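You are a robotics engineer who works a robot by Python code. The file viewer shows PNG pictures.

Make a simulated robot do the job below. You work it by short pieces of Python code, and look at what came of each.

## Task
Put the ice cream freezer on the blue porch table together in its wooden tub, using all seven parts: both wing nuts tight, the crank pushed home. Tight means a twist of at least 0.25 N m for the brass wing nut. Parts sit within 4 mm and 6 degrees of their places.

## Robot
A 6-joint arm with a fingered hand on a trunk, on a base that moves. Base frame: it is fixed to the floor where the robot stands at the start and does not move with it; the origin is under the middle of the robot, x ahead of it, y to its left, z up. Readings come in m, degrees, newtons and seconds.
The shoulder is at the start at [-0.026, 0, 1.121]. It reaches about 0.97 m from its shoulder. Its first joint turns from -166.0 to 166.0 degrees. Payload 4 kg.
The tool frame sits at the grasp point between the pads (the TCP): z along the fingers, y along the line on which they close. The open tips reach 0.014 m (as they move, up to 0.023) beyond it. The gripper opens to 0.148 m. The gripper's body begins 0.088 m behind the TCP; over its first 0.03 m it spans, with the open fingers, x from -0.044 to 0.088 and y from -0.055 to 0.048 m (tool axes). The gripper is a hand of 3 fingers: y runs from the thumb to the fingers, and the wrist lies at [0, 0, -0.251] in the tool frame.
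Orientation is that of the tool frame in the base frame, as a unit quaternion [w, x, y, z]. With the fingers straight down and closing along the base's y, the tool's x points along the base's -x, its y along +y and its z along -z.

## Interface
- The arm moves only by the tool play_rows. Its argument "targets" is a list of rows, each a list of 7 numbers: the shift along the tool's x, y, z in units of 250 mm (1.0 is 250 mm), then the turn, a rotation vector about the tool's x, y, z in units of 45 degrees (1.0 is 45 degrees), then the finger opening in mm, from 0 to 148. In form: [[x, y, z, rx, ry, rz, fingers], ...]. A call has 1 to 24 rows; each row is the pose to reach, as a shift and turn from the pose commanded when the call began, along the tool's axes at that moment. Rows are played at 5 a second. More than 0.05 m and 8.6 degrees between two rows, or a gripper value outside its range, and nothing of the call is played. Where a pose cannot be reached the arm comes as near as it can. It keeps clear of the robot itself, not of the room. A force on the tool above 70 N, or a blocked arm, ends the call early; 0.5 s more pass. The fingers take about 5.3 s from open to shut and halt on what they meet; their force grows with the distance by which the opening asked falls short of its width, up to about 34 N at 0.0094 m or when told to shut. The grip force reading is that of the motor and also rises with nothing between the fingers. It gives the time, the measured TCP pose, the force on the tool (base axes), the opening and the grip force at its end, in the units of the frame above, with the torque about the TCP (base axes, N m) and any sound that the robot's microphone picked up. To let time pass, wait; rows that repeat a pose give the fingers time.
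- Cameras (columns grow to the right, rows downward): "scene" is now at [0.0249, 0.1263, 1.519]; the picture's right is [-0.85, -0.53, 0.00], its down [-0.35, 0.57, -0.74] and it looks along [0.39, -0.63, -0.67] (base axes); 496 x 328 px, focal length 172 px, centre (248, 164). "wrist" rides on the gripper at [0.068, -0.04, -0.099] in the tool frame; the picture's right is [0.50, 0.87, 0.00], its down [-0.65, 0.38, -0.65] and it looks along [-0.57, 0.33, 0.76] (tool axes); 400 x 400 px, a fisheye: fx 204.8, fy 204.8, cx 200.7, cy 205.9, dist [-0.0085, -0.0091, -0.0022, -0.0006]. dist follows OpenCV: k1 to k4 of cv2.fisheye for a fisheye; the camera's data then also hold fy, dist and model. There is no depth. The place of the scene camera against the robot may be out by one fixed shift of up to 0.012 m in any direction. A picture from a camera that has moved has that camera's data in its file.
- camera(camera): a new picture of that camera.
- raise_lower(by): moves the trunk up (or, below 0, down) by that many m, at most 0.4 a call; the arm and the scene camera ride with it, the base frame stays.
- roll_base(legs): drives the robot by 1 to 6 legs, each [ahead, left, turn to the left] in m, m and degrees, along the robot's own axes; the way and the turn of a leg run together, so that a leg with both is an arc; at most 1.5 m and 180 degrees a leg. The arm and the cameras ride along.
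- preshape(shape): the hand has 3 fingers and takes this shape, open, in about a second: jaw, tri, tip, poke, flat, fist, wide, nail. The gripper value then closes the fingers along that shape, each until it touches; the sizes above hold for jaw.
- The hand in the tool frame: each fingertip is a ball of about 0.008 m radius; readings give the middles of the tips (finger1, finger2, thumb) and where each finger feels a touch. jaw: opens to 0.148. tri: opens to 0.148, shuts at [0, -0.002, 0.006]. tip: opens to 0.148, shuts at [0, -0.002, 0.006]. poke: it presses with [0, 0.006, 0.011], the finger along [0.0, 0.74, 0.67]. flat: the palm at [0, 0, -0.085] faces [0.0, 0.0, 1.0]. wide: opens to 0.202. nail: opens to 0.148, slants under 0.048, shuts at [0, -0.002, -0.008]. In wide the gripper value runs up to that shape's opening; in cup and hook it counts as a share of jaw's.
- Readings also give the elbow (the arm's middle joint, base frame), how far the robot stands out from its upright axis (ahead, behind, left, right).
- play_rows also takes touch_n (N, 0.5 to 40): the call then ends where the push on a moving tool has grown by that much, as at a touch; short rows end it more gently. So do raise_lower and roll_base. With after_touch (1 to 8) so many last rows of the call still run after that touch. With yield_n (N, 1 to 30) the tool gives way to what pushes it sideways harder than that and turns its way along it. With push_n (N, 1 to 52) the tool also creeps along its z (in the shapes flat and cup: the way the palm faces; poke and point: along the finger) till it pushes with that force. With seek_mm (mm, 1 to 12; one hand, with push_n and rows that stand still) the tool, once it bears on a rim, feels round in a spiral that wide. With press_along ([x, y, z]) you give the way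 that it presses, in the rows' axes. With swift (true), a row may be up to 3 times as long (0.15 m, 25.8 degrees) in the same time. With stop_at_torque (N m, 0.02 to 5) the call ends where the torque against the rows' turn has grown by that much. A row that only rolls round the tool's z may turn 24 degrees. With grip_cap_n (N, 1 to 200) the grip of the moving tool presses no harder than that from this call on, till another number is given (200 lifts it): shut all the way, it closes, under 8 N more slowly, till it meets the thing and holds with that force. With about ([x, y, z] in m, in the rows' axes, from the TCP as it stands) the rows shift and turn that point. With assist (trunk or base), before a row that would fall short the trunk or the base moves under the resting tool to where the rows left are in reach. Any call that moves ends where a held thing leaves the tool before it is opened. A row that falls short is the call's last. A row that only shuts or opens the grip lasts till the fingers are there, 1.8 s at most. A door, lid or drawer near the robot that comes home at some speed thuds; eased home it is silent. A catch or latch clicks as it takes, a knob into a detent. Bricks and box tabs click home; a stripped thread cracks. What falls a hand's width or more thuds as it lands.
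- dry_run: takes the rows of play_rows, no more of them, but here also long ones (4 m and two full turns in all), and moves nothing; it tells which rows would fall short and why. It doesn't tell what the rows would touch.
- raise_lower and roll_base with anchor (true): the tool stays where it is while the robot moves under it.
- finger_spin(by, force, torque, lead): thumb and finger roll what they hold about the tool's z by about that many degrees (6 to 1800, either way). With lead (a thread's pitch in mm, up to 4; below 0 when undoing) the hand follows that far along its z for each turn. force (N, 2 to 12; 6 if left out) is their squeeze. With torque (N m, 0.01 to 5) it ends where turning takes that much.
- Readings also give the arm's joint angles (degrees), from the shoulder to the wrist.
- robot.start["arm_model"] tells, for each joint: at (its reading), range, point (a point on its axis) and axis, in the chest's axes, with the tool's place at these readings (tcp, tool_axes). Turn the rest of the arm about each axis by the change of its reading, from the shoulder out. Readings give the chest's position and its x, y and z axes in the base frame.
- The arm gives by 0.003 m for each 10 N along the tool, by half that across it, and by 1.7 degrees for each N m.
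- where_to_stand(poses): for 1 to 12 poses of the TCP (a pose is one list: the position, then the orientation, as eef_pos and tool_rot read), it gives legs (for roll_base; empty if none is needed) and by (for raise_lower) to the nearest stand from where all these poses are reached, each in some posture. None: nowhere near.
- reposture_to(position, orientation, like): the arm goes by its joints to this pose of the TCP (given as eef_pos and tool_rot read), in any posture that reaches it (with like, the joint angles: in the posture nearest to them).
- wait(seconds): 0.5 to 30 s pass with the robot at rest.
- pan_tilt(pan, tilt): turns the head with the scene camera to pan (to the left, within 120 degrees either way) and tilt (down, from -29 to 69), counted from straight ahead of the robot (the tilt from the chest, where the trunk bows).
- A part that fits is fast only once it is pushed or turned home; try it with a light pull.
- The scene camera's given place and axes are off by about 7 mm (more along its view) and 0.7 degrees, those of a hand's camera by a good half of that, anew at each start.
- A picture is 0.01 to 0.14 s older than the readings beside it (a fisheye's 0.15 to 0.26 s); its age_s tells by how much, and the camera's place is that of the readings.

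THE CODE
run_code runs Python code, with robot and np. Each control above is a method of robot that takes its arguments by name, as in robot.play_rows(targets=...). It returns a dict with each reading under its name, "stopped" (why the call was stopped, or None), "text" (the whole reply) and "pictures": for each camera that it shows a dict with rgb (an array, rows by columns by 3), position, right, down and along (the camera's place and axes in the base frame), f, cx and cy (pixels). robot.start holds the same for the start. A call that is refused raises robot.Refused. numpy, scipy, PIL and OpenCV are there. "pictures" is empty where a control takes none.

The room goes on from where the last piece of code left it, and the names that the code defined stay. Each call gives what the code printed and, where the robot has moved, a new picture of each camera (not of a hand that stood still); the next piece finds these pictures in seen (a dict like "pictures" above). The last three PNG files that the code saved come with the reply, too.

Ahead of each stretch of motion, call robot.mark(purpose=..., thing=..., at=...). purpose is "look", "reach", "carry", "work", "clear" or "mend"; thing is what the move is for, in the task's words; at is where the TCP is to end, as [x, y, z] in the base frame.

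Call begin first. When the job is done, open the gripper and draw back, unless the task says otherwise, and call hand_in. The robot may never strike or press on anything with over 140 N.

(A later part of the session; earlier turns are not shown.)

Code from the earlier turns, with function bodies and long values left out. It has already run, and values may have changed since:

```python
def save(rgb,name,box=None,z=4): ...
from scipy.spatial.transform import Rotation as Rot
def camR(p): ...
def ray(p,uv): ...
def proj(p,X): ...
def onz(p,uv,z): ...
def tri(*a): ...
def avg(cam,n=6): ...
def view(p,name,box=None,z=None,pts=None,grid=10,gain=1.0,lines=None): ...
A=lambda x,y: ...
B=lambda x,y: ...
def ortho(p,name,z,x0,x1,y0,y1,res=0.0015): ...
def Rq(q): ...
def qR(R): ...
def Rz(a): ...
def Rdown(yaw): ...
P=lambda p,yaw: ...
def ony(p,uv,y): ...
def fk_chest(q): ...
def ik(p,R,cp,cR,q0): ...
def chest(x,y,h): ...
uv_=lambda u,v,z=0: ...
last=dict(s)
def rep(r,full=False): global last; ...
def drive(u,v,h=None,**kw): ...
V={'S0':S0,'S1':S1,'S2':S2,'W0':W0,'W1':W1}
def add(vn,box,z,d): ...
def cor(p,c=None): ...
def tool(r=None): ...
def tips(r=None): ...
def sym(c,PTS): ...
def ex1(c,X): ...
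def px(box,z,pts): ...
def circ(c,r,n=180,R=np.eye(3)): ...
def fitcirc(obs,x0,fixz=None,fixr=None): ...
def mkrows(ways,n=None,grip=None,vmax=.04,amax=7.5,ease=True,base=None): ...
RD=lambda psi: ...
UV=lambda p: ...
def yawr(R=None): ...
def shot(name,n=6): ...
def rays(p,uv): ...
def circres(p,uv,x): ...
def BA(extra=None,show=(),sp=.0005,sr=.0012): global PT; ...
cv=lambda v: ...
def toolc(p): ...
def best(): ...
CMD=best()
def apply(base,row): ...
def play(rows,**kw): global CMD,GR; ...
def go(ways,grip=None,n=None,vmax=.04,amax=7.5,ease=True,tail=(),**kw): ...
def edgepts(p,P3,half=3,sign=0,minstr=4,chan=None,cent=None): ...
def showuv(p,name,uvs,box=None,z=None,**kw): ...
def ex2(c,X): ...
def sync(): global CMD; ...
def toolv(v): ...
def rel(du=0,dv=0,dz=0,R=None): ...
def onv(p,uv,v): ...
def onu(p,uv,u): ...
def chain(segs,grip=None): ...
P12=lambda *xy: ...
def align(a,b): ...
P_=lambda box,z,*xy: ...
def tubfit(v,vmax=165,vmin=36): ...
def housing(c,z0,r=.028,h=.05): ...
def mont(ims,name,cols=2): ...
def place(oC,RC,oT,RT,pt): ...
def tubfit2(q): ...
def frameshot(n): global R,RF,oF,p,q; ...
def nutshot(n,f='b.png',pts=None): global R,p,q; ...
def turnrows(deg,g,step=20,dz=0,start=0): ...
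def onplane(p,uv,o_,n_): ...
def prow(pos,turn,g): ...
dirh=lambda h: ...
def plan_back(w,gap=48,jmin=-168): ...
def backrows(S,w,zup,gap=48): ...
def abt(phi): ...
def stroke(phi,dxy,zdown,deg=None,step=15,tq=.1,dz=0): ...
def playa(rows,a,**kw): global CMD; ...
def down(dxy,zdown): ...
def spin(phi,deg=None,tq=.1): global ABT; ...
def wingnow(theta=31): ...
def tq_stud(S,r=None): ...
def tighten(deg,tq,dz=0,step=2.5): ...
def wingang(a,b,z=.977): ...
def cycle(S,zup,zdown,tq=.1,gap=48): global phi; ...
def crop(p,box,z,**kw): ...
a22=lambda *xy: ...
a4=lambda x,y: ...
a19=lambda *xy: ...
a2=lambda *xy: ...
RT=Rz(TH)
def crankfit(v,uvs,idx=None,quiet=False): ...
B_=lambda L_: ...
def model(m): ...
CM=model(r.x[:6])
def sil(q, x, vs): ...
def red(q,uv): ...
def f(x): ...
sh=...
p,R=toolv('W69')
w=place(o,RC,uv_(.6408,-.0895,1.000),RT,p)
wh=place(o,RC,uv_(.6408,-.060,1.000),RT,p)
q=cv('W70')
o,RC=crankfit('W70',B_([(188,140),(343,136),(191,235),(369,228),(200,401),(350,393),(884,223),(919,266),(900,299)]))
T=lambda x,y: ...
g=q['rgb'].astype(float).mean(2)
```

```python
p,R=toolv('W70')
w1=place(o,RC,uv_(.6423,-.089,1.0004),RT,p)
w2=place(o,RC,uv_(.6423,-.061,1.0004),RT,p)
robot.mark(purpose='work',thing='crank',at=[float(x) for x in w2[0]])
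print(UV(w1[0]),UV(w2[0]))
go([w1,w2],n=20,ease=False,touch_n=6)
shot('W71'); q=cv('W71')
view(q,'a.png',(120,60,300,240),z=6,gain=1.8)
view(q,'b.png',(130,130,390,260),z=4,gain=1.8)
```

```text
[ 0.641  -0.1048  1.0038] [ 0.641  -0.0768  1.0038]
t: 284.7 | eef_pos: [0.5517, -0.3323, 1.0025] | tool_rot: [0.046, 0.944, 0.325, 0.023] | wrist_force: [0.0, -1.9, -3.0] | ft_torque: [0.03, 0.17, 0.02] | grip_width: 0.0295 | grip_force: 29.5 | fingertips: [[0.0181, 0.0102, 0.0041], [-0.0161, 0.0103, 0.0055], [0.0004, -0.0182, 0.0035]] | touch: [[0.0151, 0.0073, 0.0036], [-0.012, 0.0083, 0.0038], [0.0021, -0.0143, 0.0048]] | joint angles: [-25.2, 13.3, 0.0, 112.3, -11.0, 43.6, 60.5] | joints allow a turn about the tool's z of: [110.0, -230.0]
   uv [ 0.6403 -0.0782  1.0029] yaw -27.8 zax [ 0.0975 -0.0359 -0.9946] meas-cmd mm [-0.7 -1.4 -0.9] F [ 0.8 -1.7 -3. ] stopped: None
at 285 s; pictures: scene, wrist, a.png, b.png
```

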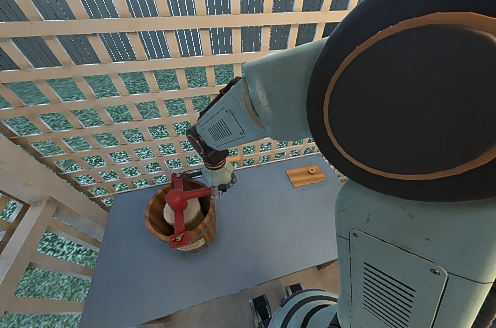

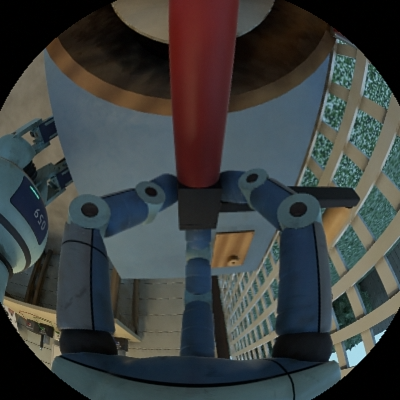

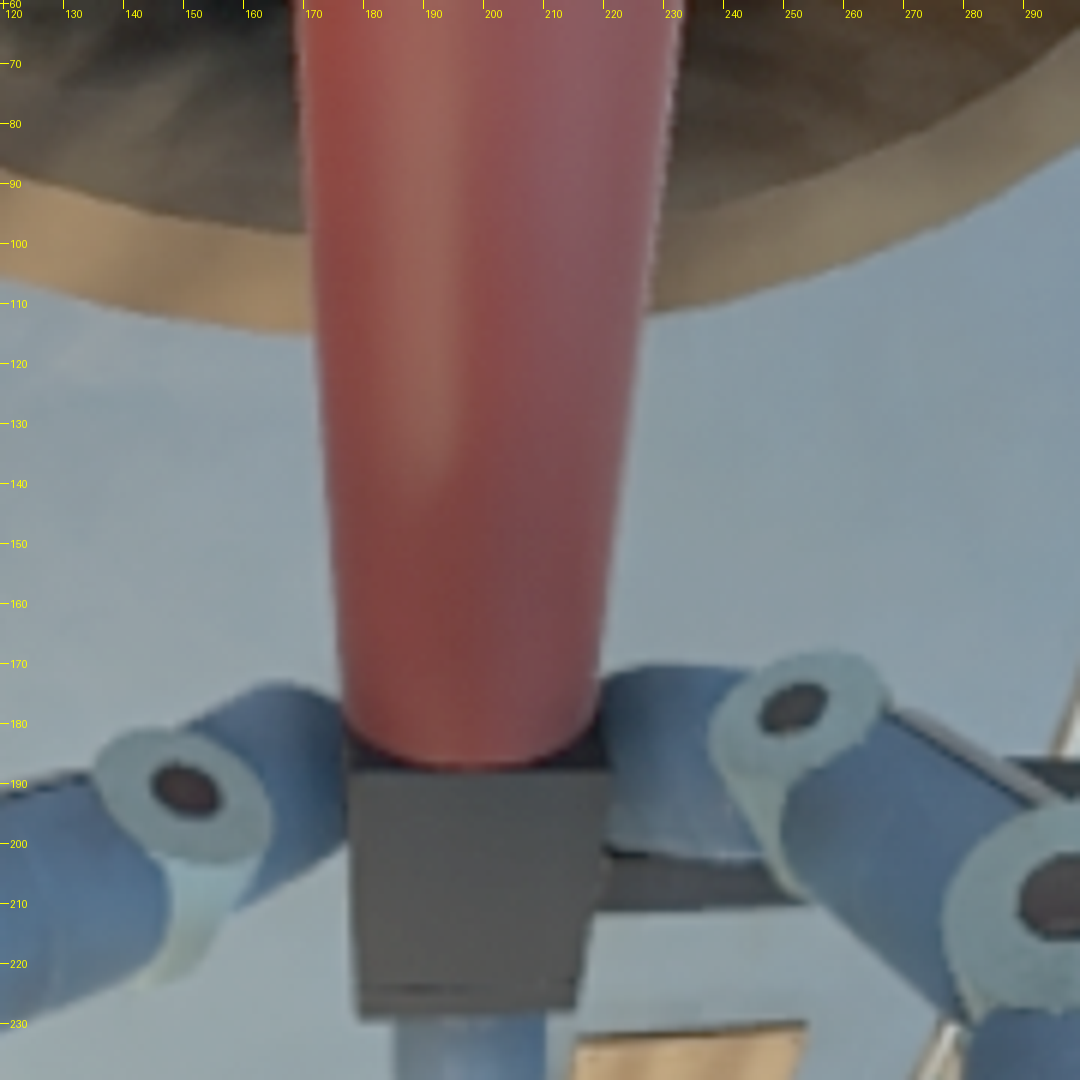

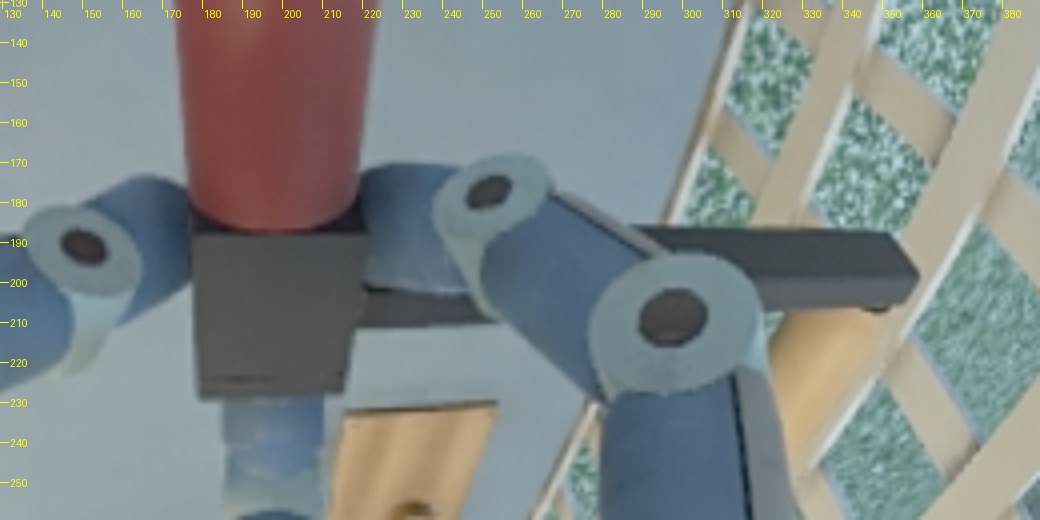

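```python
w=rel(dv=.007)
robot.mark(purpose='work',thing='crank',at=[float(x) for x in w[0]])
r=go([w],n=10,ease=False,touch_n=12)
print(r['text'])
shot('W72'); q=cv('W72')
view(q,'a.png',(120,60,300,240),z=6,gain=1.8)
```

```text
t: 287.1 | eef_pos: [0.5532, -0.332, 1.0029] | tool_rot: [0.047, 0.943, 0.328, 0.021] | wrist_force: [-3.7, -5.4, -3.5] | ft_torque: [0.0, 0.22, 0.02] | grip_width: 0.0292 | grip_force: 29.8 | fingertips: [[0.0175, 0.0104, 0.0042], [-0.017, 0.0113, 0.0052], [0.0004, -0.0182, 0.0035]] | touch: [[0.0147, 0.0082, 0.0041], [-0.012, 0.0091, 0.005], [0.002, -0.0139, 0.0039]] | joint angles: [-25.5, 13.5, 0.0, 111.9, -11.2, 44.1, 60.5] | joints allow a turn about the tool's z of: [110.0, -230.0] | stopped in row 10: the force on the tool changed by as much as was asked; the commanded pose now lies on the row's line, as far along as the tool got
   uv [ 0.6403 -0.0768  1.0029] yaw -27.4 zax [ 0.0942 -0.0402 -0.9947] meas-cmd mm [0. 0. 0.] F [-1.2 -6.4 -3.5] stopped: stopped in row 10: the force on the tool changed by as much as was asked; the commanded pose now lies on the row's line, as far along as the tool got
t: 287.1
eef_pos: [0.5532, -0.332, 1.0029]
tool_rot: [0.047, 0.943, 0.328, 0.021]
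wrist_force: [-3.7, -5.4, -3.5]
ft_torque: [0.0, 0.22, 0.02]
grip_width: 0.0292
grip_force: 29.8
shape: jaw
fingertips: [[0.0175, 0.0104, 0.0042], [-0.017, 0.0113, 0.0052], [0.0004, -0.0182, 0.0035]]
touch: [[0.0147, 0.0082, 0.0041], [-0.012, 0.0091, 0.005], [0.002, -0.0139, 0.0039]]
joint angles: [-25.5, 13.5, 0.0, 111.9, -11.2, 44.1, 60.5]
elbow: [0.2568, -0.3309, 1.4579]
joints allow a turn about the tool's z of: [110.0, -230.0]
trunk travel left (down, up): [-0.271, 0.046]
robot x, y, heading: [0.1117, -0.3227, -24.4]
stands out: [0.461, 0.281, 0.35, 0.26]
chest position: [0.0596, -0.3019, 1.1241]
chest axes: [[0.9046, -0.4037, -0.1369], [0.4076, 0.9131, 0.0008], [0.1247, -0.0566, 0.9906]]
head pan, tilt: [-15.1, 48.0]
stopped in row 10: the force on the tool changed by as much as was asked; the commanded pose now lies on the row's line, as far along as the tool got
at 287 s; pictures: scene, wrist, a.png
```

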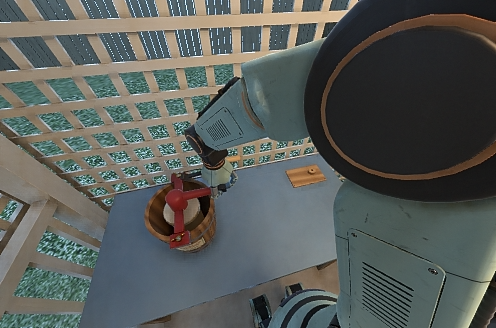

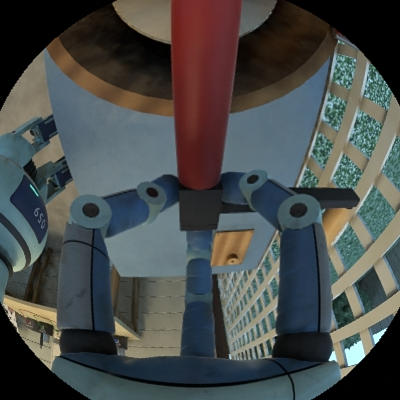

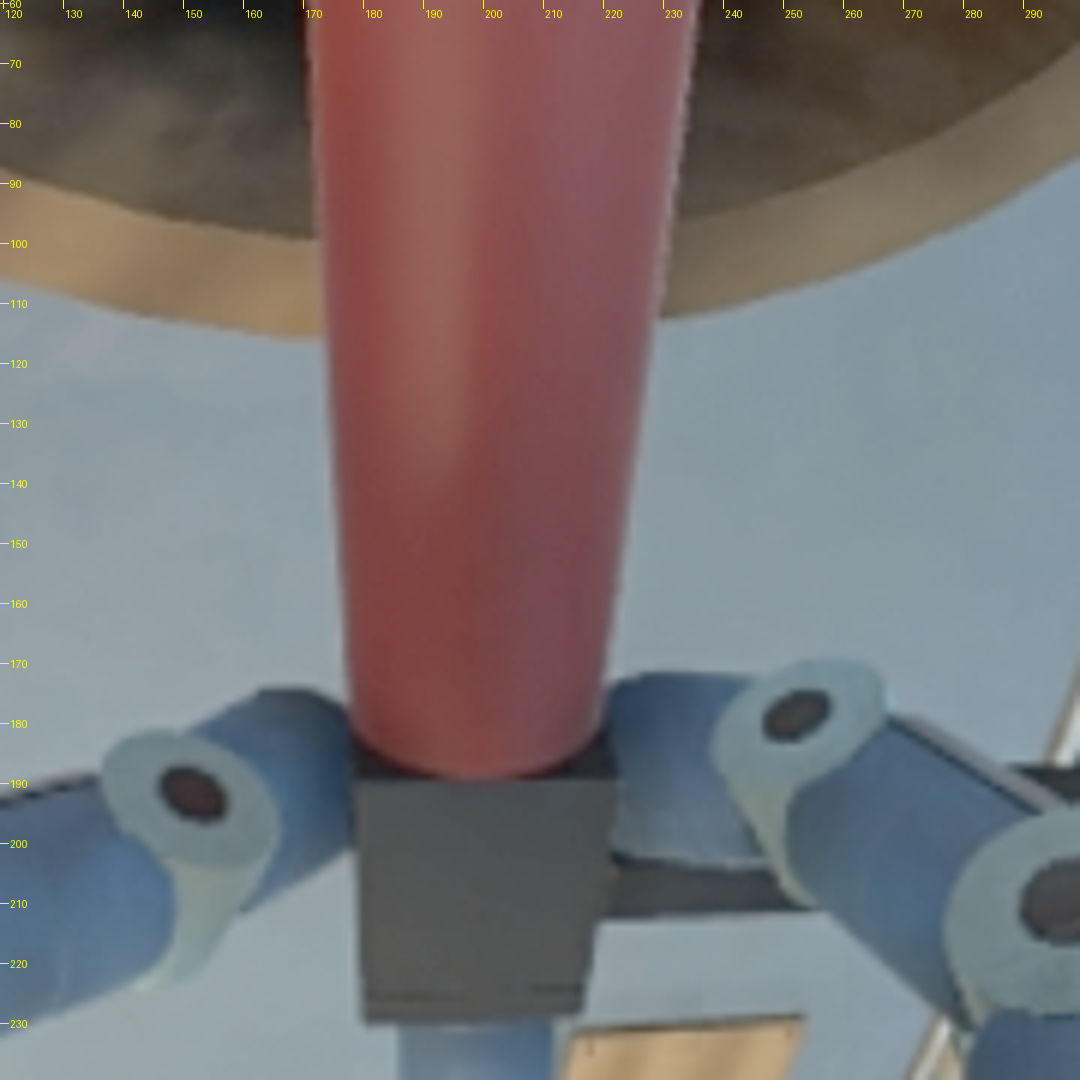

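```python
w=rel(dv=-.005)
robot.mark(purpose='work',thing='crank',at=[float(x) for x in w[0]])
r=go([w],n=7,ease=False,touch_n=11)
shot('W73'); q=cv('W73')
view(q,'a.png',(120,60,300,240),z=6,gain=1.8)
```

```text
t: 289.0 | eef_pos: [0.5508, -0.3361, 1.0022] | tool_rot: [0.045, 0.944, 0.327, 0.025] | wrist_force: [1.0, 0.9, -5.7] | ft_torque: [0.07, 0.2, 0.01] | grip_width: 0.0292 | grip_force: 29.5 | fingertips: [[0.0182, 0.0099, 0.0041], [-0.0157, 0.0109, 0.0054], [0.0004, -0.0182, 0.0035]] | touch: [[0.0149, 0.0082, 0.0037], [-0.0119, 0.0089, 0.0042], [0.0023, -0.0145, 0.004]] | joint angles: [-24.7, 12.9, 0.0, 112.7, -10.6, 43.2, 59.6] | joints allow a turn about the tool's z of: [110.0, -230.0]
   uv [ 0.6399 -0.0813  1.0027] yaw -27.6 zax [ 0.098  -0.0312 -0.9947] meas-cmd mm [-0.5  0.6 -0.2] F [ 0.5  1.2 -5.7] stopped: None
at 289 s; pictures: scene, wrist, a.png
```

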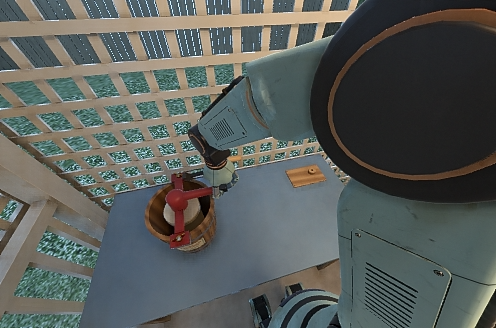

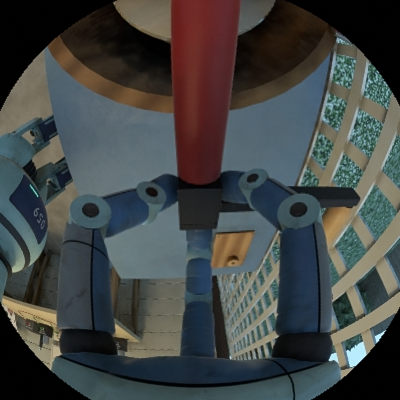

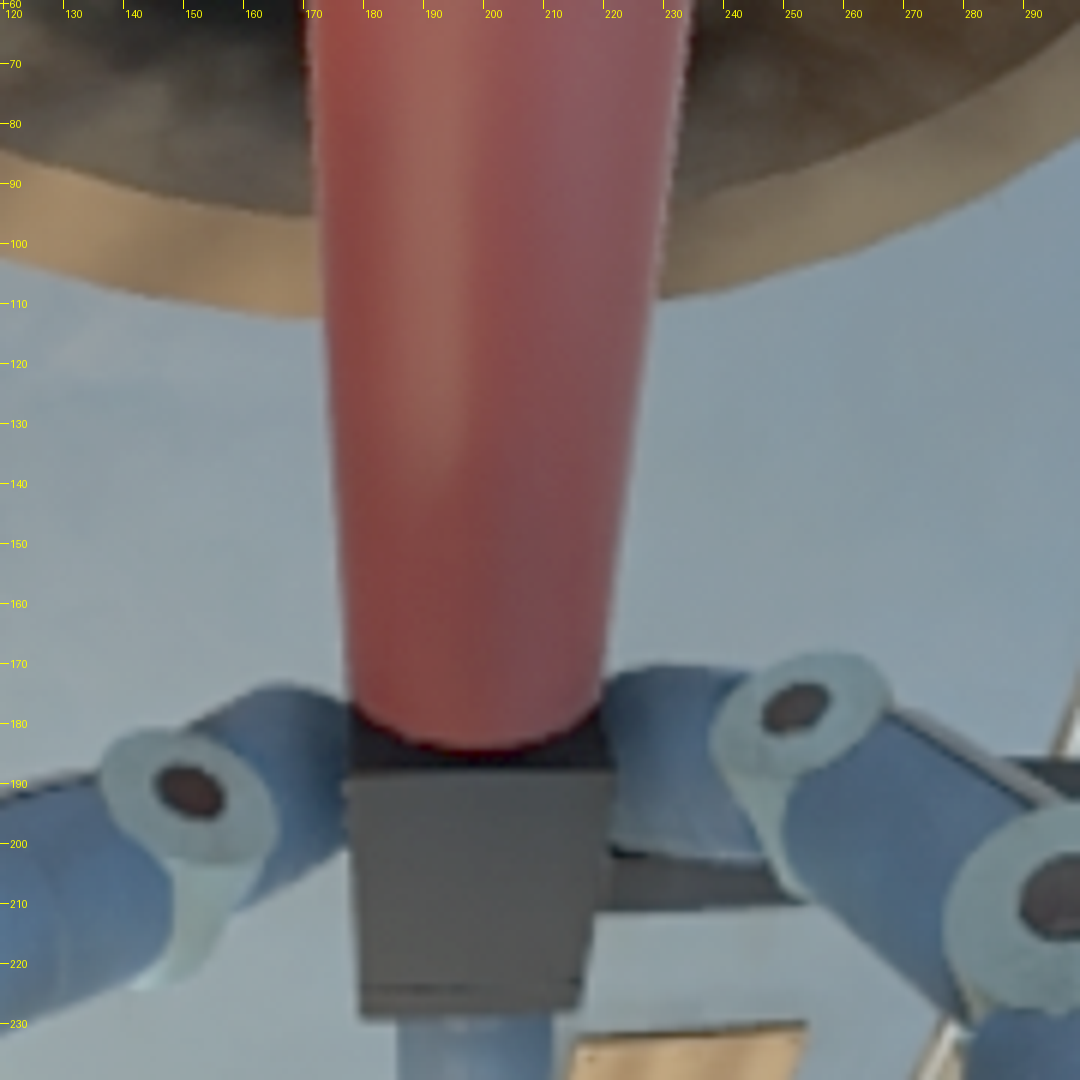

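```python
shot('S73')
print(UV(CMD[0]))
w=rel(dv=-.0665-UV(CMD[0])[1],dz=-.0006)
robot.mark(purpose='work',thing='crank',at=[float(x) for x in uv_(.6403,-.075,1.0025)])
r=go([w],n=10,ease=True,tail=(5,5),touch_n=36)
print(r['text'])
shot('W74'); shot('S74'); q=cv('W74')
view(q,'a.png',(120,60,300,240),z=6,gain=1.8)
```

```text
[ 0.6403 -0.0818  1.0029]
t: 291.5 | eef_pos: [0.5536, -0.3286, 1.0047] | tool_rot: [0.049, 0.943, 0.329, 0.024] | wrist_force: [-10.7, -19.5, 1.3] | mean force: [-10.13, -18.51, 0.73] | ft_torque: [-0.07, 0.2, 0.19] | grip_width: 0.0299 | grip_force: 30.4 | fingertips: [[0.0161, 0.0119, 0.0052], [-0.017, 0.0116, 0.0047], [0.0001, -0.0164, 0.0028]] | touch: [[0.0134, 0.0094, 0.0054], [-0.0129, 0.0099, 0.0036], [0.0025, -0.0131, 0.0022]] | joint angles: [-26.2, 13.6, 0.0, 111.6, -11.5, 44.2, 61.2] | joints allow a turn about the tool's z of: [110.0, -230.0]
   uv [ 0.6397 -0.0735  1.0045] yaw -27.3 zax [ 0.0998 -0.0379 -0.9943] meas-cmd mm [-0.7 -7.   2.2] F [ -1.8 -22.2   1.3] stopped: None
t: 291.5
eef_pos: [0.5536, -0.3286, 1.0047]
tool_rot: [0.049, 0.943, 0.329, 0.024]
wrist_force: [-10.7, -19.5, 1.3]
mean force: [-10.13, -18.51, 0.73]
ft_torque: [-0.07, 0.2, 0.19]
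grip_width: 0.0299
grip_force: 30.4
shape: jaw
fingertips: [[0.0161, 0.0119, 0.0052], [-0.017, 0.0116, 0.0047], [0.0001, -0.0164, 0.0028]]
touch: [[0.0134, 0.0094, 0.0054], [-0.0129, 0.0099, 0.0036], [0.0025, -0.0131, 0.0022]]
joint angles: [-26.2, 13.6, 0.0, 111.6, -11.5, 44.2, 61.2]
elbow: [0.2562, -0.3299, 1.4538]
joints allow a turn about the tool's z of: [110.0, -230.0]
trunk travel left (down, up): [-0.271, 0.046]
robot x, y, heading: [0.1117, -0.3228, -24.4]
stands out: [0.461, 0.281, 0.348, 0.26]
chest position: [0.0596, -0.3031, 1.1253]
chest axes: [[0.9046, -0.4038, -0.1366], [0.4079, 0.913, 0.0022], [0.1238, -0.0577, 0.9906]]
head pan, tilt: [-15.1, 48.0]
at 292 s; pictures: scene, wrist, a.png
```

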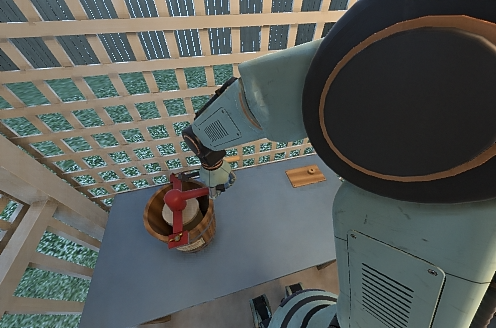

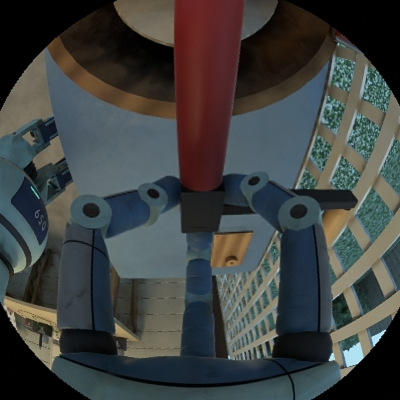

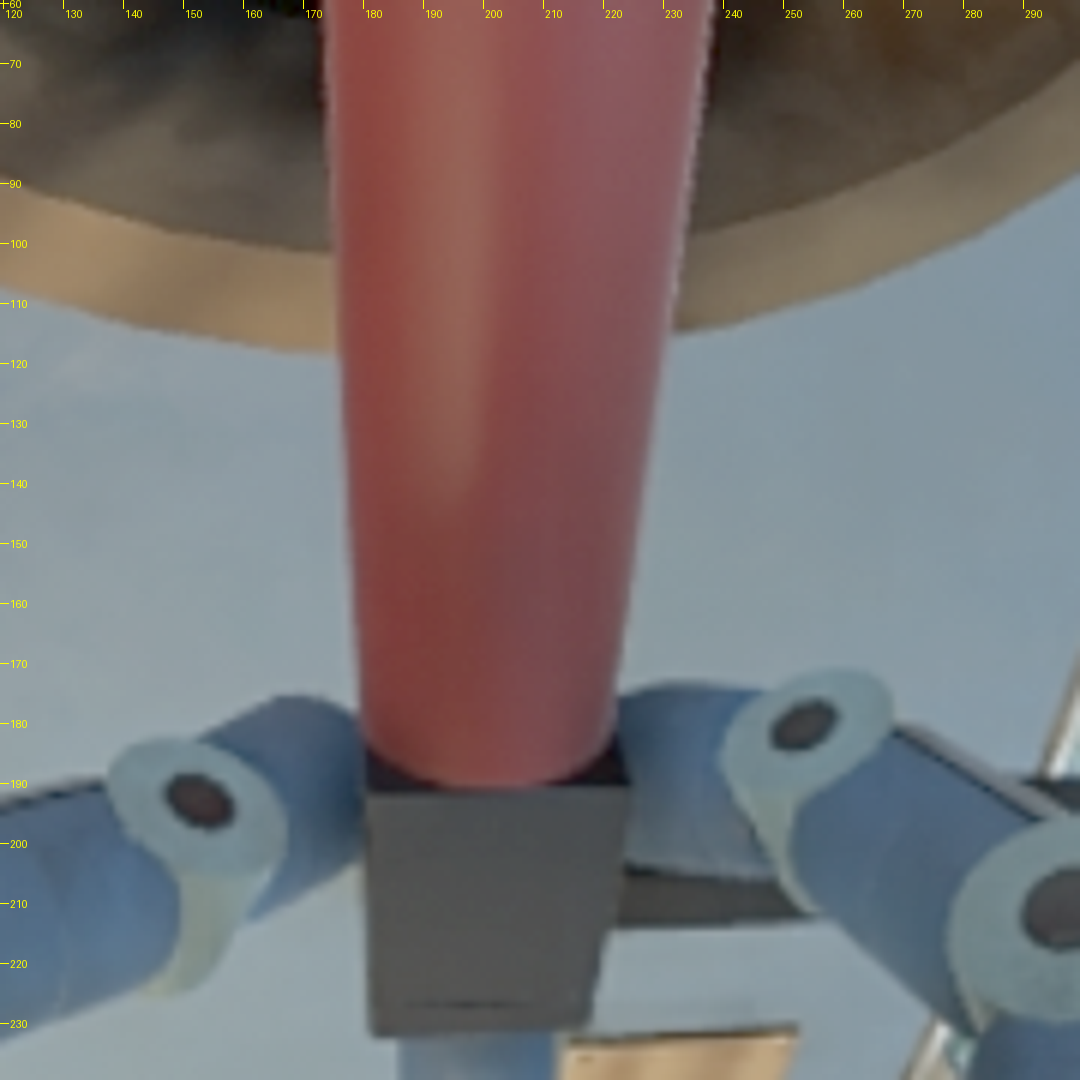

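```python
import cv2
def shift(a,b,box):
    A=V[a]['rgb'].astype(np.float32).mean(2);B=V[b]['rgb'].astype(np.float32).mean(2)
    x0,y0,x1,y1=box
    M=np.array([[1,0,x0],[0,1,y0]],np.float32)
    cc,M=cv2.findTransformECC(A[y0:y1,x0:x1].copy(),B,M,cv2.MOTION_TRANSLATION,(3,100,1e-6),None,1)
    return (M[:,2]-[x0,y0]).round(2),round(cc,3)
for a,b in [('S70','S73'),('S73','S74')]:
    print(a,b)
    for nm,box in [('housing',(163,188,187,212)),('tub left rim',(142,192,162,232)),('near nut',(166,230,192,250)),('tub bottom',(184,240,212,256)),('table corner',(100,180,135,205)),('lattice',(120,140,175,175)),('board',(282,162,330,192)),('table front',(130,305,200,327))]:
        try: print('  ',nm,shift(a,b,box))
        except Exception as e: print(nm,'fail')
for a,b in [('W71','W72'),('W71','W73'),('W71','W74')]:
    print(a,b)
    for nm,box in [('rim L',(50,30,130,110)),('lid',(105,0,165,50)),('board',(216,235,256,272)),('lattice',(235,290,280,345)),('robot',(10,150,60,260)),('floor',(125,270,180,345))]:
        try: print('  ',nm,shift(a,b,box))
        except Exception as e: print(nm,'fail')
view(cv('S73'),'a.png',(130,160,250,265),z=9,gain=1.4);view(cv('S74'),'b.png',(130,160,250,265),z=9,gain=1.4)
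```

```text
S70 S73
   housing (array([0.08, 0.05]), 0.986)
   tub left rim (array([ 0.  , -0.04]), 0.998)
   near nut (array([ 0.03, -0.06]), 0.944)
   tub bottom (array([ 0.08, -0.03]), 0.986)
   table corner (array([-0.06, -0.02]), 0.991)
   lattice (array([-0.03, -0.01]), 0.991)
   board (array([0.08, 0.01]), 0.981)
   table front (array([0.01, 0.05]), 0.994)
S73 S74
   housing (array([-1.37,  0.21]), 0.937)
   tub left rim (array([-1.3 ,  0.34]), 0.988)
   near nut (array([-1.62,  0.07]), 0.873)
   tub bottom (array([-0.88, -0.02]), 0.917)
   table corner (array([0.25, 0.25]), 0.898)
   lattice (array([0.14, 0.21]), 0.868)
   board (array([-0.65,  0.03]), 0.679)
   table front (array([-0.02, -0.07]), 0.991)
W71 W72
   rim L (array([ 0.38, -0.12]), 0.999)
   lid (array([ 0.9 , -0.16]), 0.997)
   board (array([-0.53, -1.37]), 0.974)
   lattice (array([-0.69, -1.46]), 0.905)
   robot (array([-0.19, -1.45]), 0.986)
   floor (array([-0.62, -1.83]), 0.985)
W71 W73
   rim L (array([ 2.03, -2.28]), 0.995)
   lid (array([ 1.89, -2.  ]), 0.996)
   board (array([-0.17,  0.23]), 0.988)
   lattice (array([-0.28,  0.44]), 0.964)
   robot (array([-0.45, -0.96]), 0.979)
   floor (array([-0.57,  0.16]), 0.981)
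W71 W74
   rim L (array([0.64, 0.59]), 0.991)
   lid (array([3.24, 2.62]), 0.991)
   board (array([-1.44,  0.33]), 0.975)
   lattice (array([-1.61, -0.15]), 0.801)
   robot (array([ 0.35, -0.02]), 0.979)
   floor (array([-1.68, -0.58]), 0.98)
at 292 s; pictures: a.png, b.png
```

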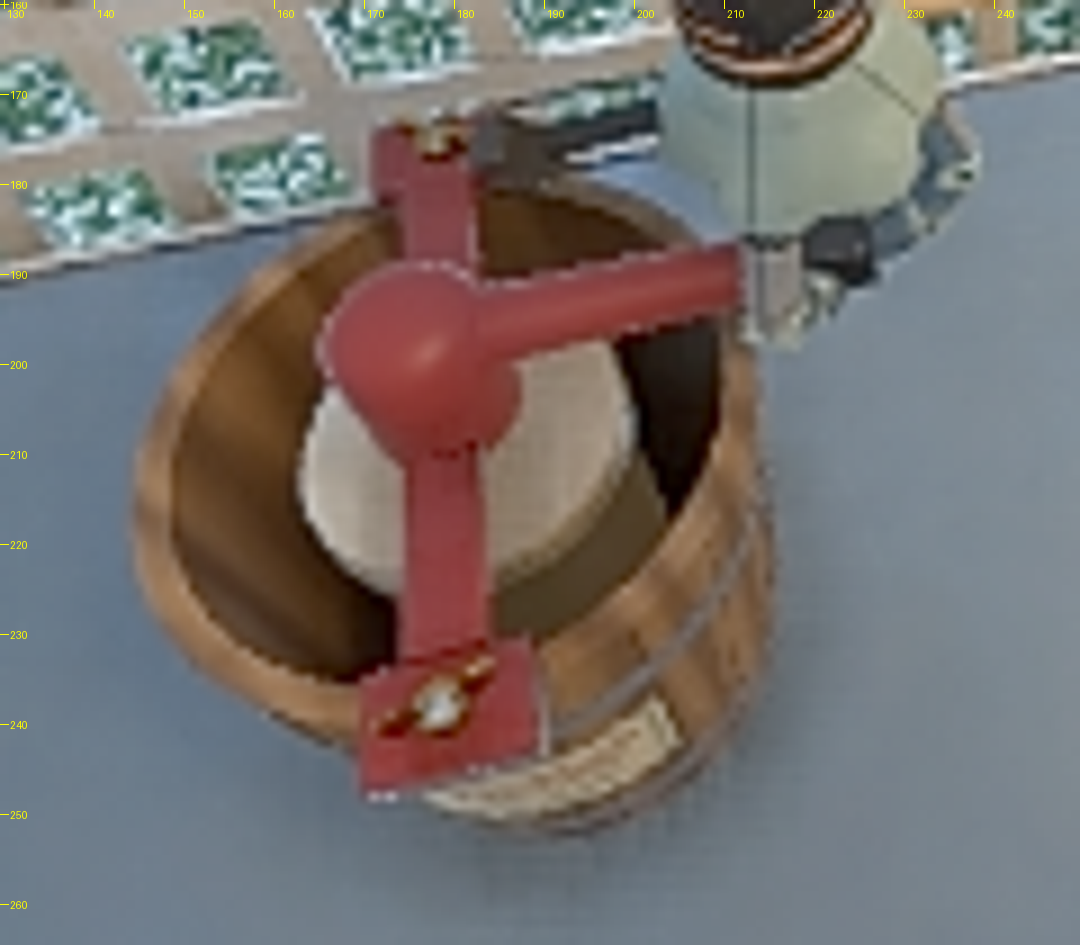

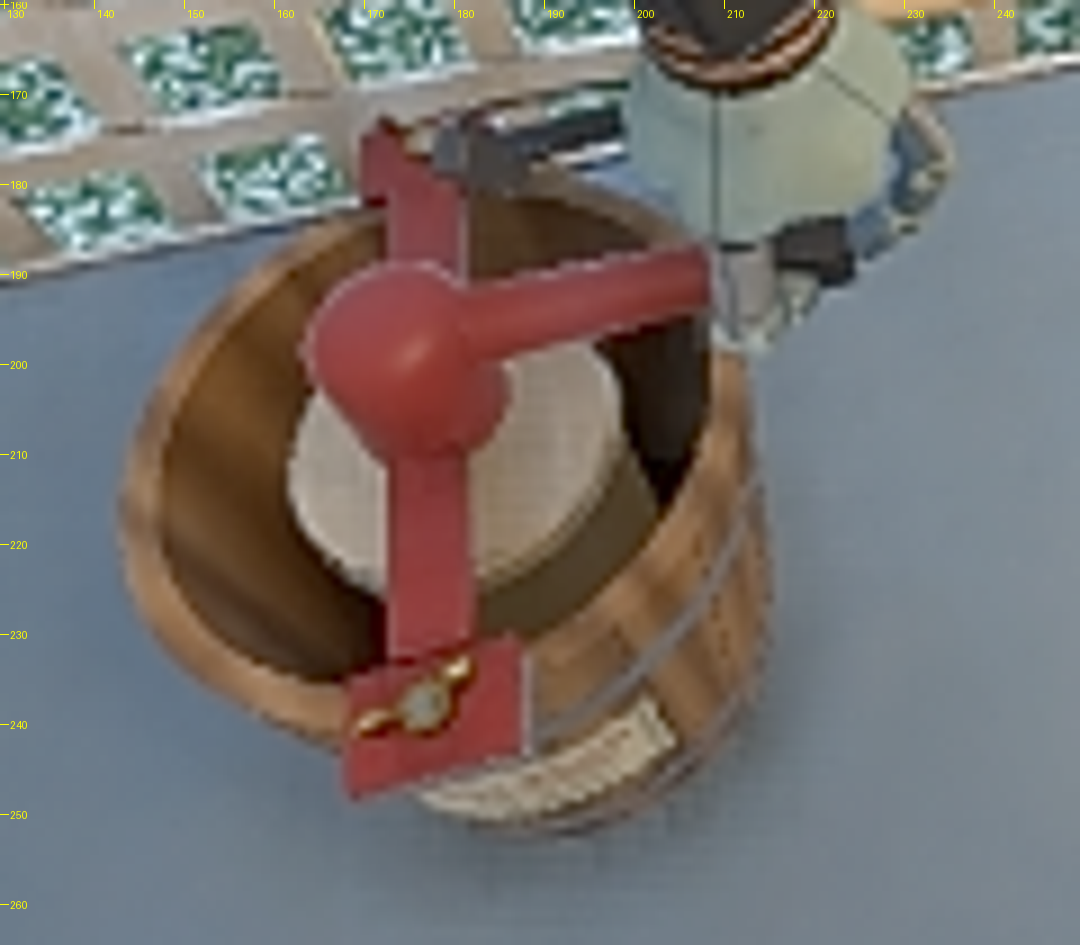

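```python
w=rel(dv=-.0822-UV(CMD[0])[1])
robot.mark(purpose='work',thing='crank',at=[float(x) for x in w[0]])
r=go([w],n=10,ease=True,tail=(5,5))
print([l for l in r['text'].split('\n') if 'sound' in l or 'heard' in l or 'click' in l])
shot('W75'); shot('S75'); q=cv('W75')
view(q,'a.png',(120,60,300,240),z=6,gain=1.8)
for nm,box in [('housing',(163,188,187,212)),('tub left rim',(142,192,162,232)),('near nut',(166,230,192,250)),('tub bottom',(184,240,212,256)),('table corner',(100,180,135,205)),('lattice',(120,140,175,175))]:
    print('  ',nm,shift('S70','S75',box))
```

```text
t: 294.0 | eef_pos: [0.5522, -0.3343, 1.0026] | tool_rot: [0.046, 0.943, 0.328, 0.026] | wrist_force: [0.1, 3.0, -6.6] | mean force: [0.24, 2.45, -5.93] | ft_torque: [0.07, 0.16, 0.11] | grip_width: 0.0306 | grip_force: 30.1 | fingertips: [[0.018, 0.0103, 0.0045], [-0.0162, 0.0099, 0.0035], [0.0007, -0.0177, 0.0025]] | touch: [[0.0153, 0.0085, 0.0047], [-0.0118, 0.0078, 0.0045], [0.0015, -0.0143, 0.0038]] | joint angles: [-24.9, 13.0, 0.0, 112.7, -10.7, 43.1, 59.7] | joints allow a turn about the tool's z of: [110.0, -230.0]
   uv [ 0.6406 -0.0792  1.003 ] yaw -27.5 zax [ 0.1019 -0.0309 -0.9943] meas-cmd mm [0.3 3.  0.7] F [-1.1  2.8 -6.6] stopped: None
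[]
   housing (array([ 0.15, -0.07]), 0.978)
   tub left rim (array([ 0.15, -0.14]), 0.994)
   near nut (array([ 0.17, -0.1 ]), 0.943)
   tub bottom (array([ 0.12, -0.16]), 0.96)
   table corner (array([-0.08, -0.08]), 0.977)
   lattice (array([-0.01, -0.05]), 0.981)
at 294 s; pictures: scene, wrist, a.png
```

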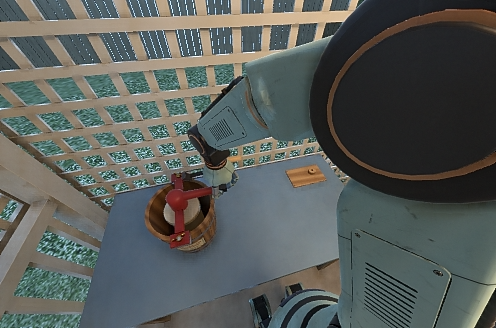

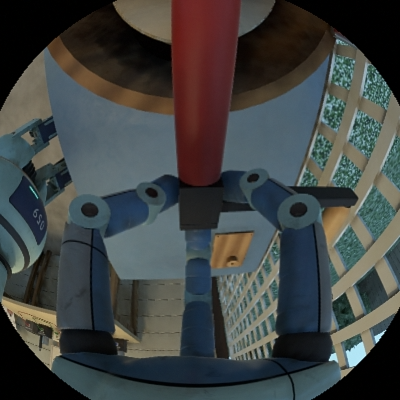

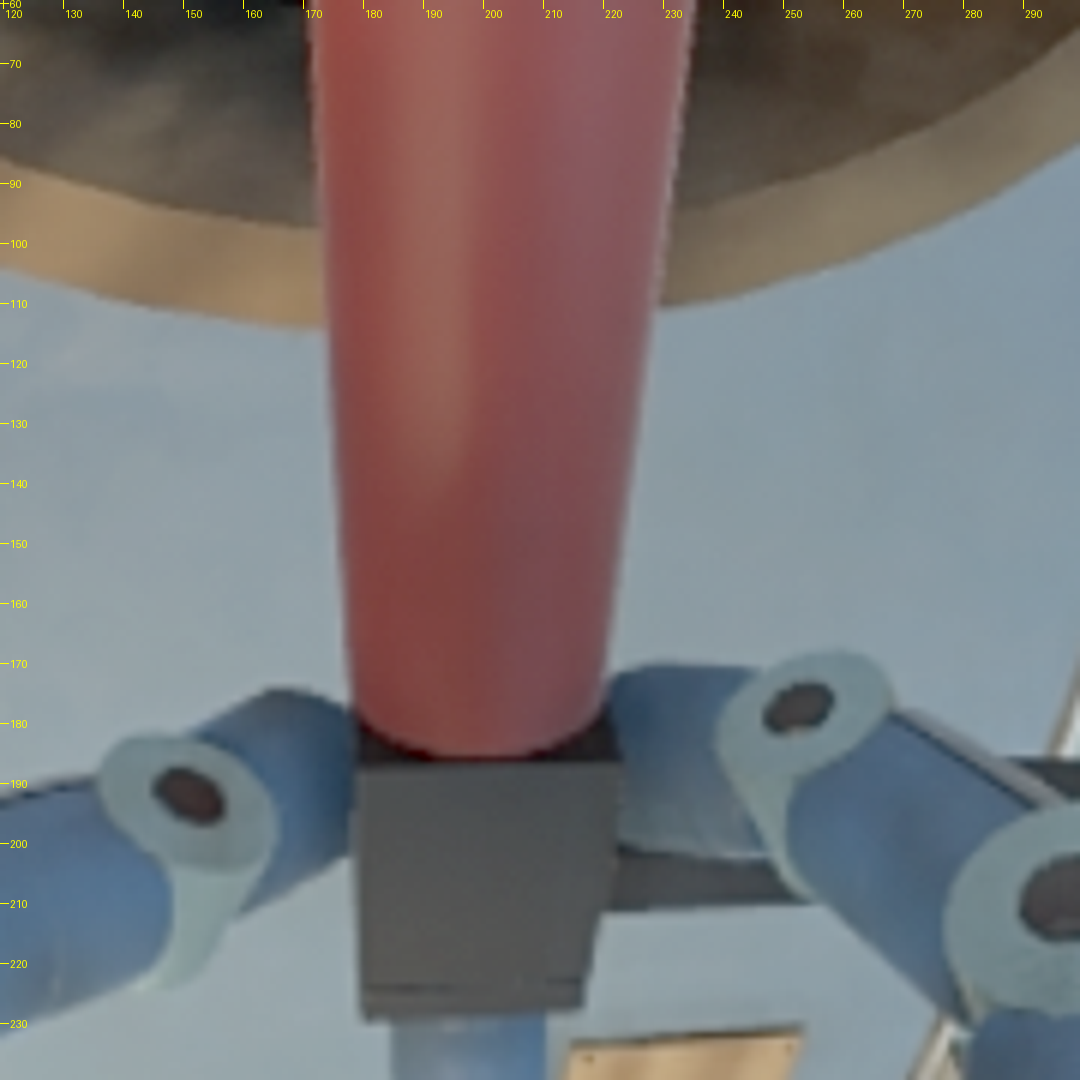

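```python
w=rel(dv=-.0018,dz=-.0014,du=-.0003,R=Rot.from_euler('z',.6,degrees=True).as_matrix()@CMD[1])
r=go([w],n=4,ease=False,tail=(5,5))
shot('W76'); q=cv('W76')
view(q,'a.png',(120,60,300,240),z=6,gain=1.8)
for n in ['W71','W72','W73','W74','W75','W76']:
    im=V[n]['rgb'].astype(float); x=199 if n in('W71','W72','W73') else 201
    print(n,'R-G',(im[180:194,x-3:x+4,0]-im[180:194,x-3:x+4,1]).mean(1).round(0),'G',im[180:194,x-3:x+4,1].mean(1).round(0))
```

```text
t: 295.3 | eef_pos: [0.552, -0.3365, 1.0014] | tool_rot: [0.043, 0.943, 0.329, 0.027] | wrist_force: [2.1, 2.0, -1.0] | mean force: [1.42, 1.45, -1.49] | ft_torque: [0.11, 0.11, 0.1] | grip_width: 0.0307 | grip_force: 29.6 | fingertips: [[0.0178, 0.0114, 0.0052], [-0.0162, 0.0099, 0.0035], [0.0004, -0.0177, 0.0035]] | touch: [[0.0152, 0.0085, 0.0048], [-0.012, 0.0078, 0.0039], [0.0024, -0.0128, 0.0046]] | joint angles: [-24.5, 12.9, 0.0, 112.9, -10.3, 43.0, 58.9] | joints allow a turn about the tool's z of: [110.0, -230.0]
   uv [ 0.6411 -0.0818  1.0014] yaw -27.3 zax [ 0.0985 -0.0266 -0.9948] meas-cmd mm [1.1 2.2 0.5] F [ 1.1  2.7 -1. ] stopped: None
W71 R-G [44. 44. 44. 43. 44. 44. 39. 29. 15.  3. -2. -2. -2. -2.] G [25. 25. 26. 26. 26. 27. 29. 17. 18. 26. 29. 30. 30. 31.]
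W72 R-G [45. 45. 45. 46. 45. 45. 45. 44. 38. 25. 10.  0. -2. -2.] G [25. 26. 26. 27. 27. 27. 27. 29. 30. 29. 25. 28. 30. 31.]
W73 R-G [43. 42. 41. 35. 24. 12.  4.  0. -2. -2. -3. -2. -2. -3.] G [26. 26. 27. 26. 16.  0.  1.  2. 15. 30. 31. 30. 30. 31.]
W74 R-G [45. 45. 45. 45. 45. 45. 45. 46. 46. 44. 35. 18.  4. -2.] G [24. 25. 25. 26. 26. 26. 26. 26. 26. 28. 32. 22. 23. 28.]
W75 R-G [42. 42. 42. 42. 39. 30. 16.  4. -1. -3. -2. -3. -2. -2.] G [26. 26. 26. 26. 28. 26.  5. 18. 28. 30. 29. 29. 29. 30.]
W76 R-G [40. 38. 32. 21.  9.  2. -0. -1. -1. -2. -3. -2. -2. -2.] G [23. 24. 27. 11.  0.  2.  4.  3. 13. 27. 28. 27. 28. 27.]
at 295 s; pictures: scene, wrist, a.png
```

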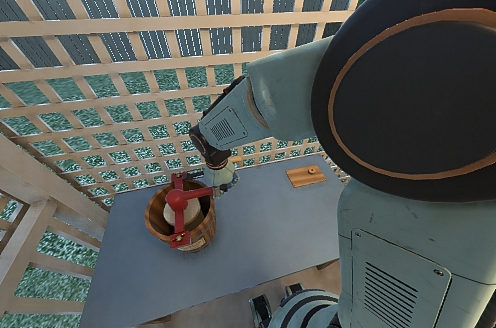

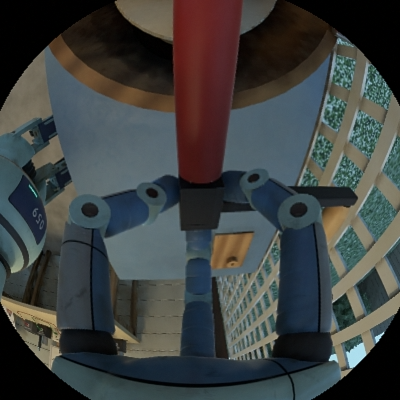

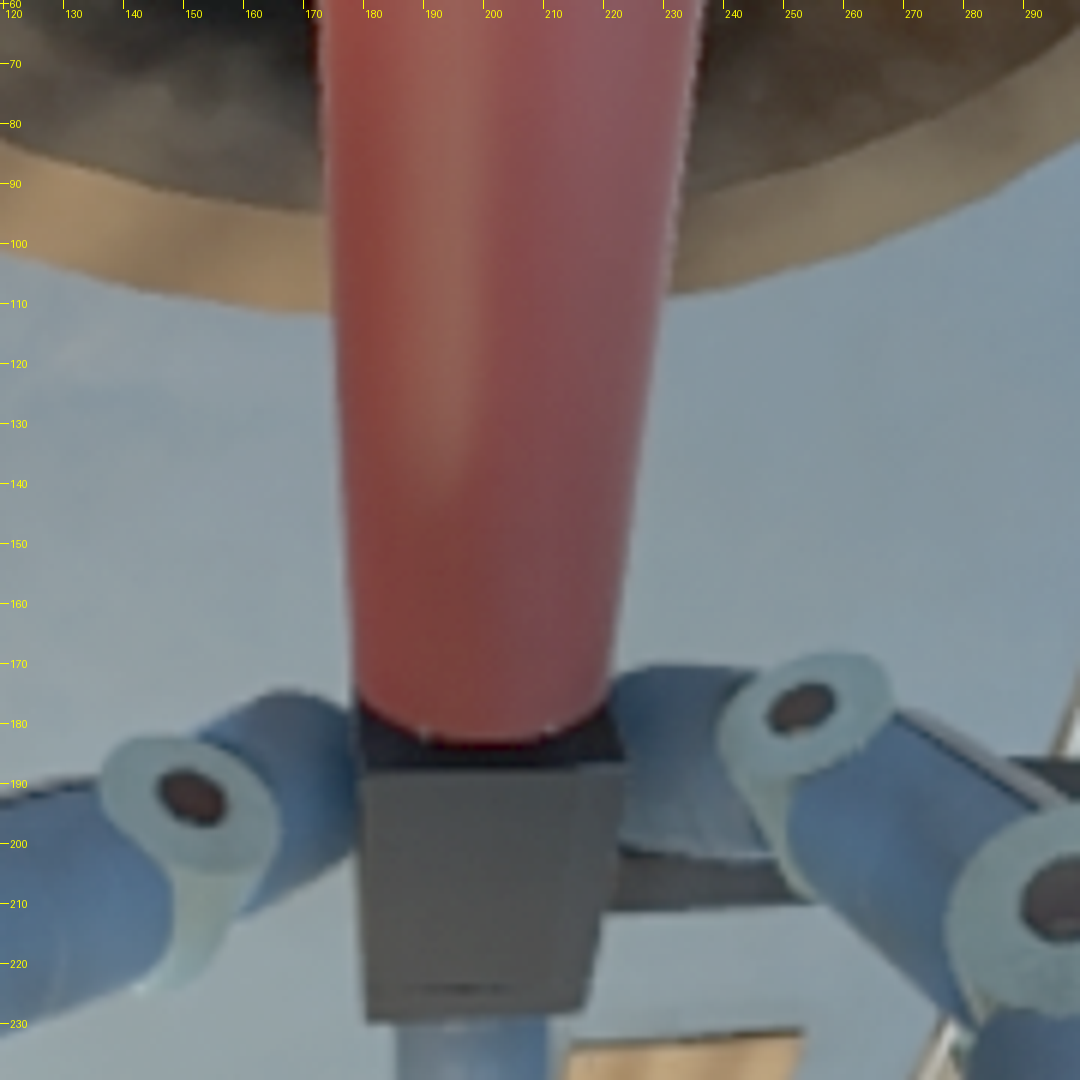

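```python
robot.mark(purpose='mend',thing='crank',at=[float(x) for x in uv_(.640,-.109,1.0012)])
def Rz_(a): return Rot.from_euler('z',a,degrees=True).as_matrix()
def ft():
    m=last.get('mean force',last['wrist_force'])
    print('   meanF',UV(np.array(m)).round(2),'T',UV(np.array(last['ft_torque'])).round(3))
r=go([rel(dv=-.010,du=.0002,R=Rz_(2.0)@CMD[1])],n=6,ease=True,tail=(5,5)); ft()
shot('W77'); q=cv('W77')
view(q,'a.png',(120,60,300,240),z=6,gain=1.8)
view(q,'b.png',(130,130,390,260),z=4,gain=1.8)
```

```text
t: 297.4 | eef_pos: [0.5469, -0.3459, 1.0021] | tool_rot: [0.045, 0.936, 0.348, 0.026] | wrist_force: [-0.7, 2.7, -3.0] | mean force: [-0.66, 2.05, -3.32] | ft_torque: [0.12, 0.14, 0.05] | grip_width: 0.0303 | grip_force: 30.4 | fingertips: [[0.0174, 0.0119, 0.0044], [-0.0165, 0.0086, 0.0039], [0.0004, -0.0177, 0.0035]] | touch: [[0.0149, 0.0096, 0.0051], [-0.0121, 0.0082, 0.0037], [0.0024, -0.0133, 0.0043]] | joint angles: [-23.1, 12.3, 0.0, 113.7, -9.9, 42.6, 55.0] | joints allow a turn about the tool's z of: [110.0, -220.0]
   uv [ 0.6405 -0.0928  1.0027] yaw -25.1 zax [ 0.0989 -0.0277 -0.9947] meas-cmd mm [0.3 1.2 1.8] F [-1.7  2.2 -3. ] stopped: None
   meanF [-1.44  1.6  -3.32] T [0.052 0.177 0.05 ]
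at 297 s; pictures: scene, wrist, a.png, b.png
```

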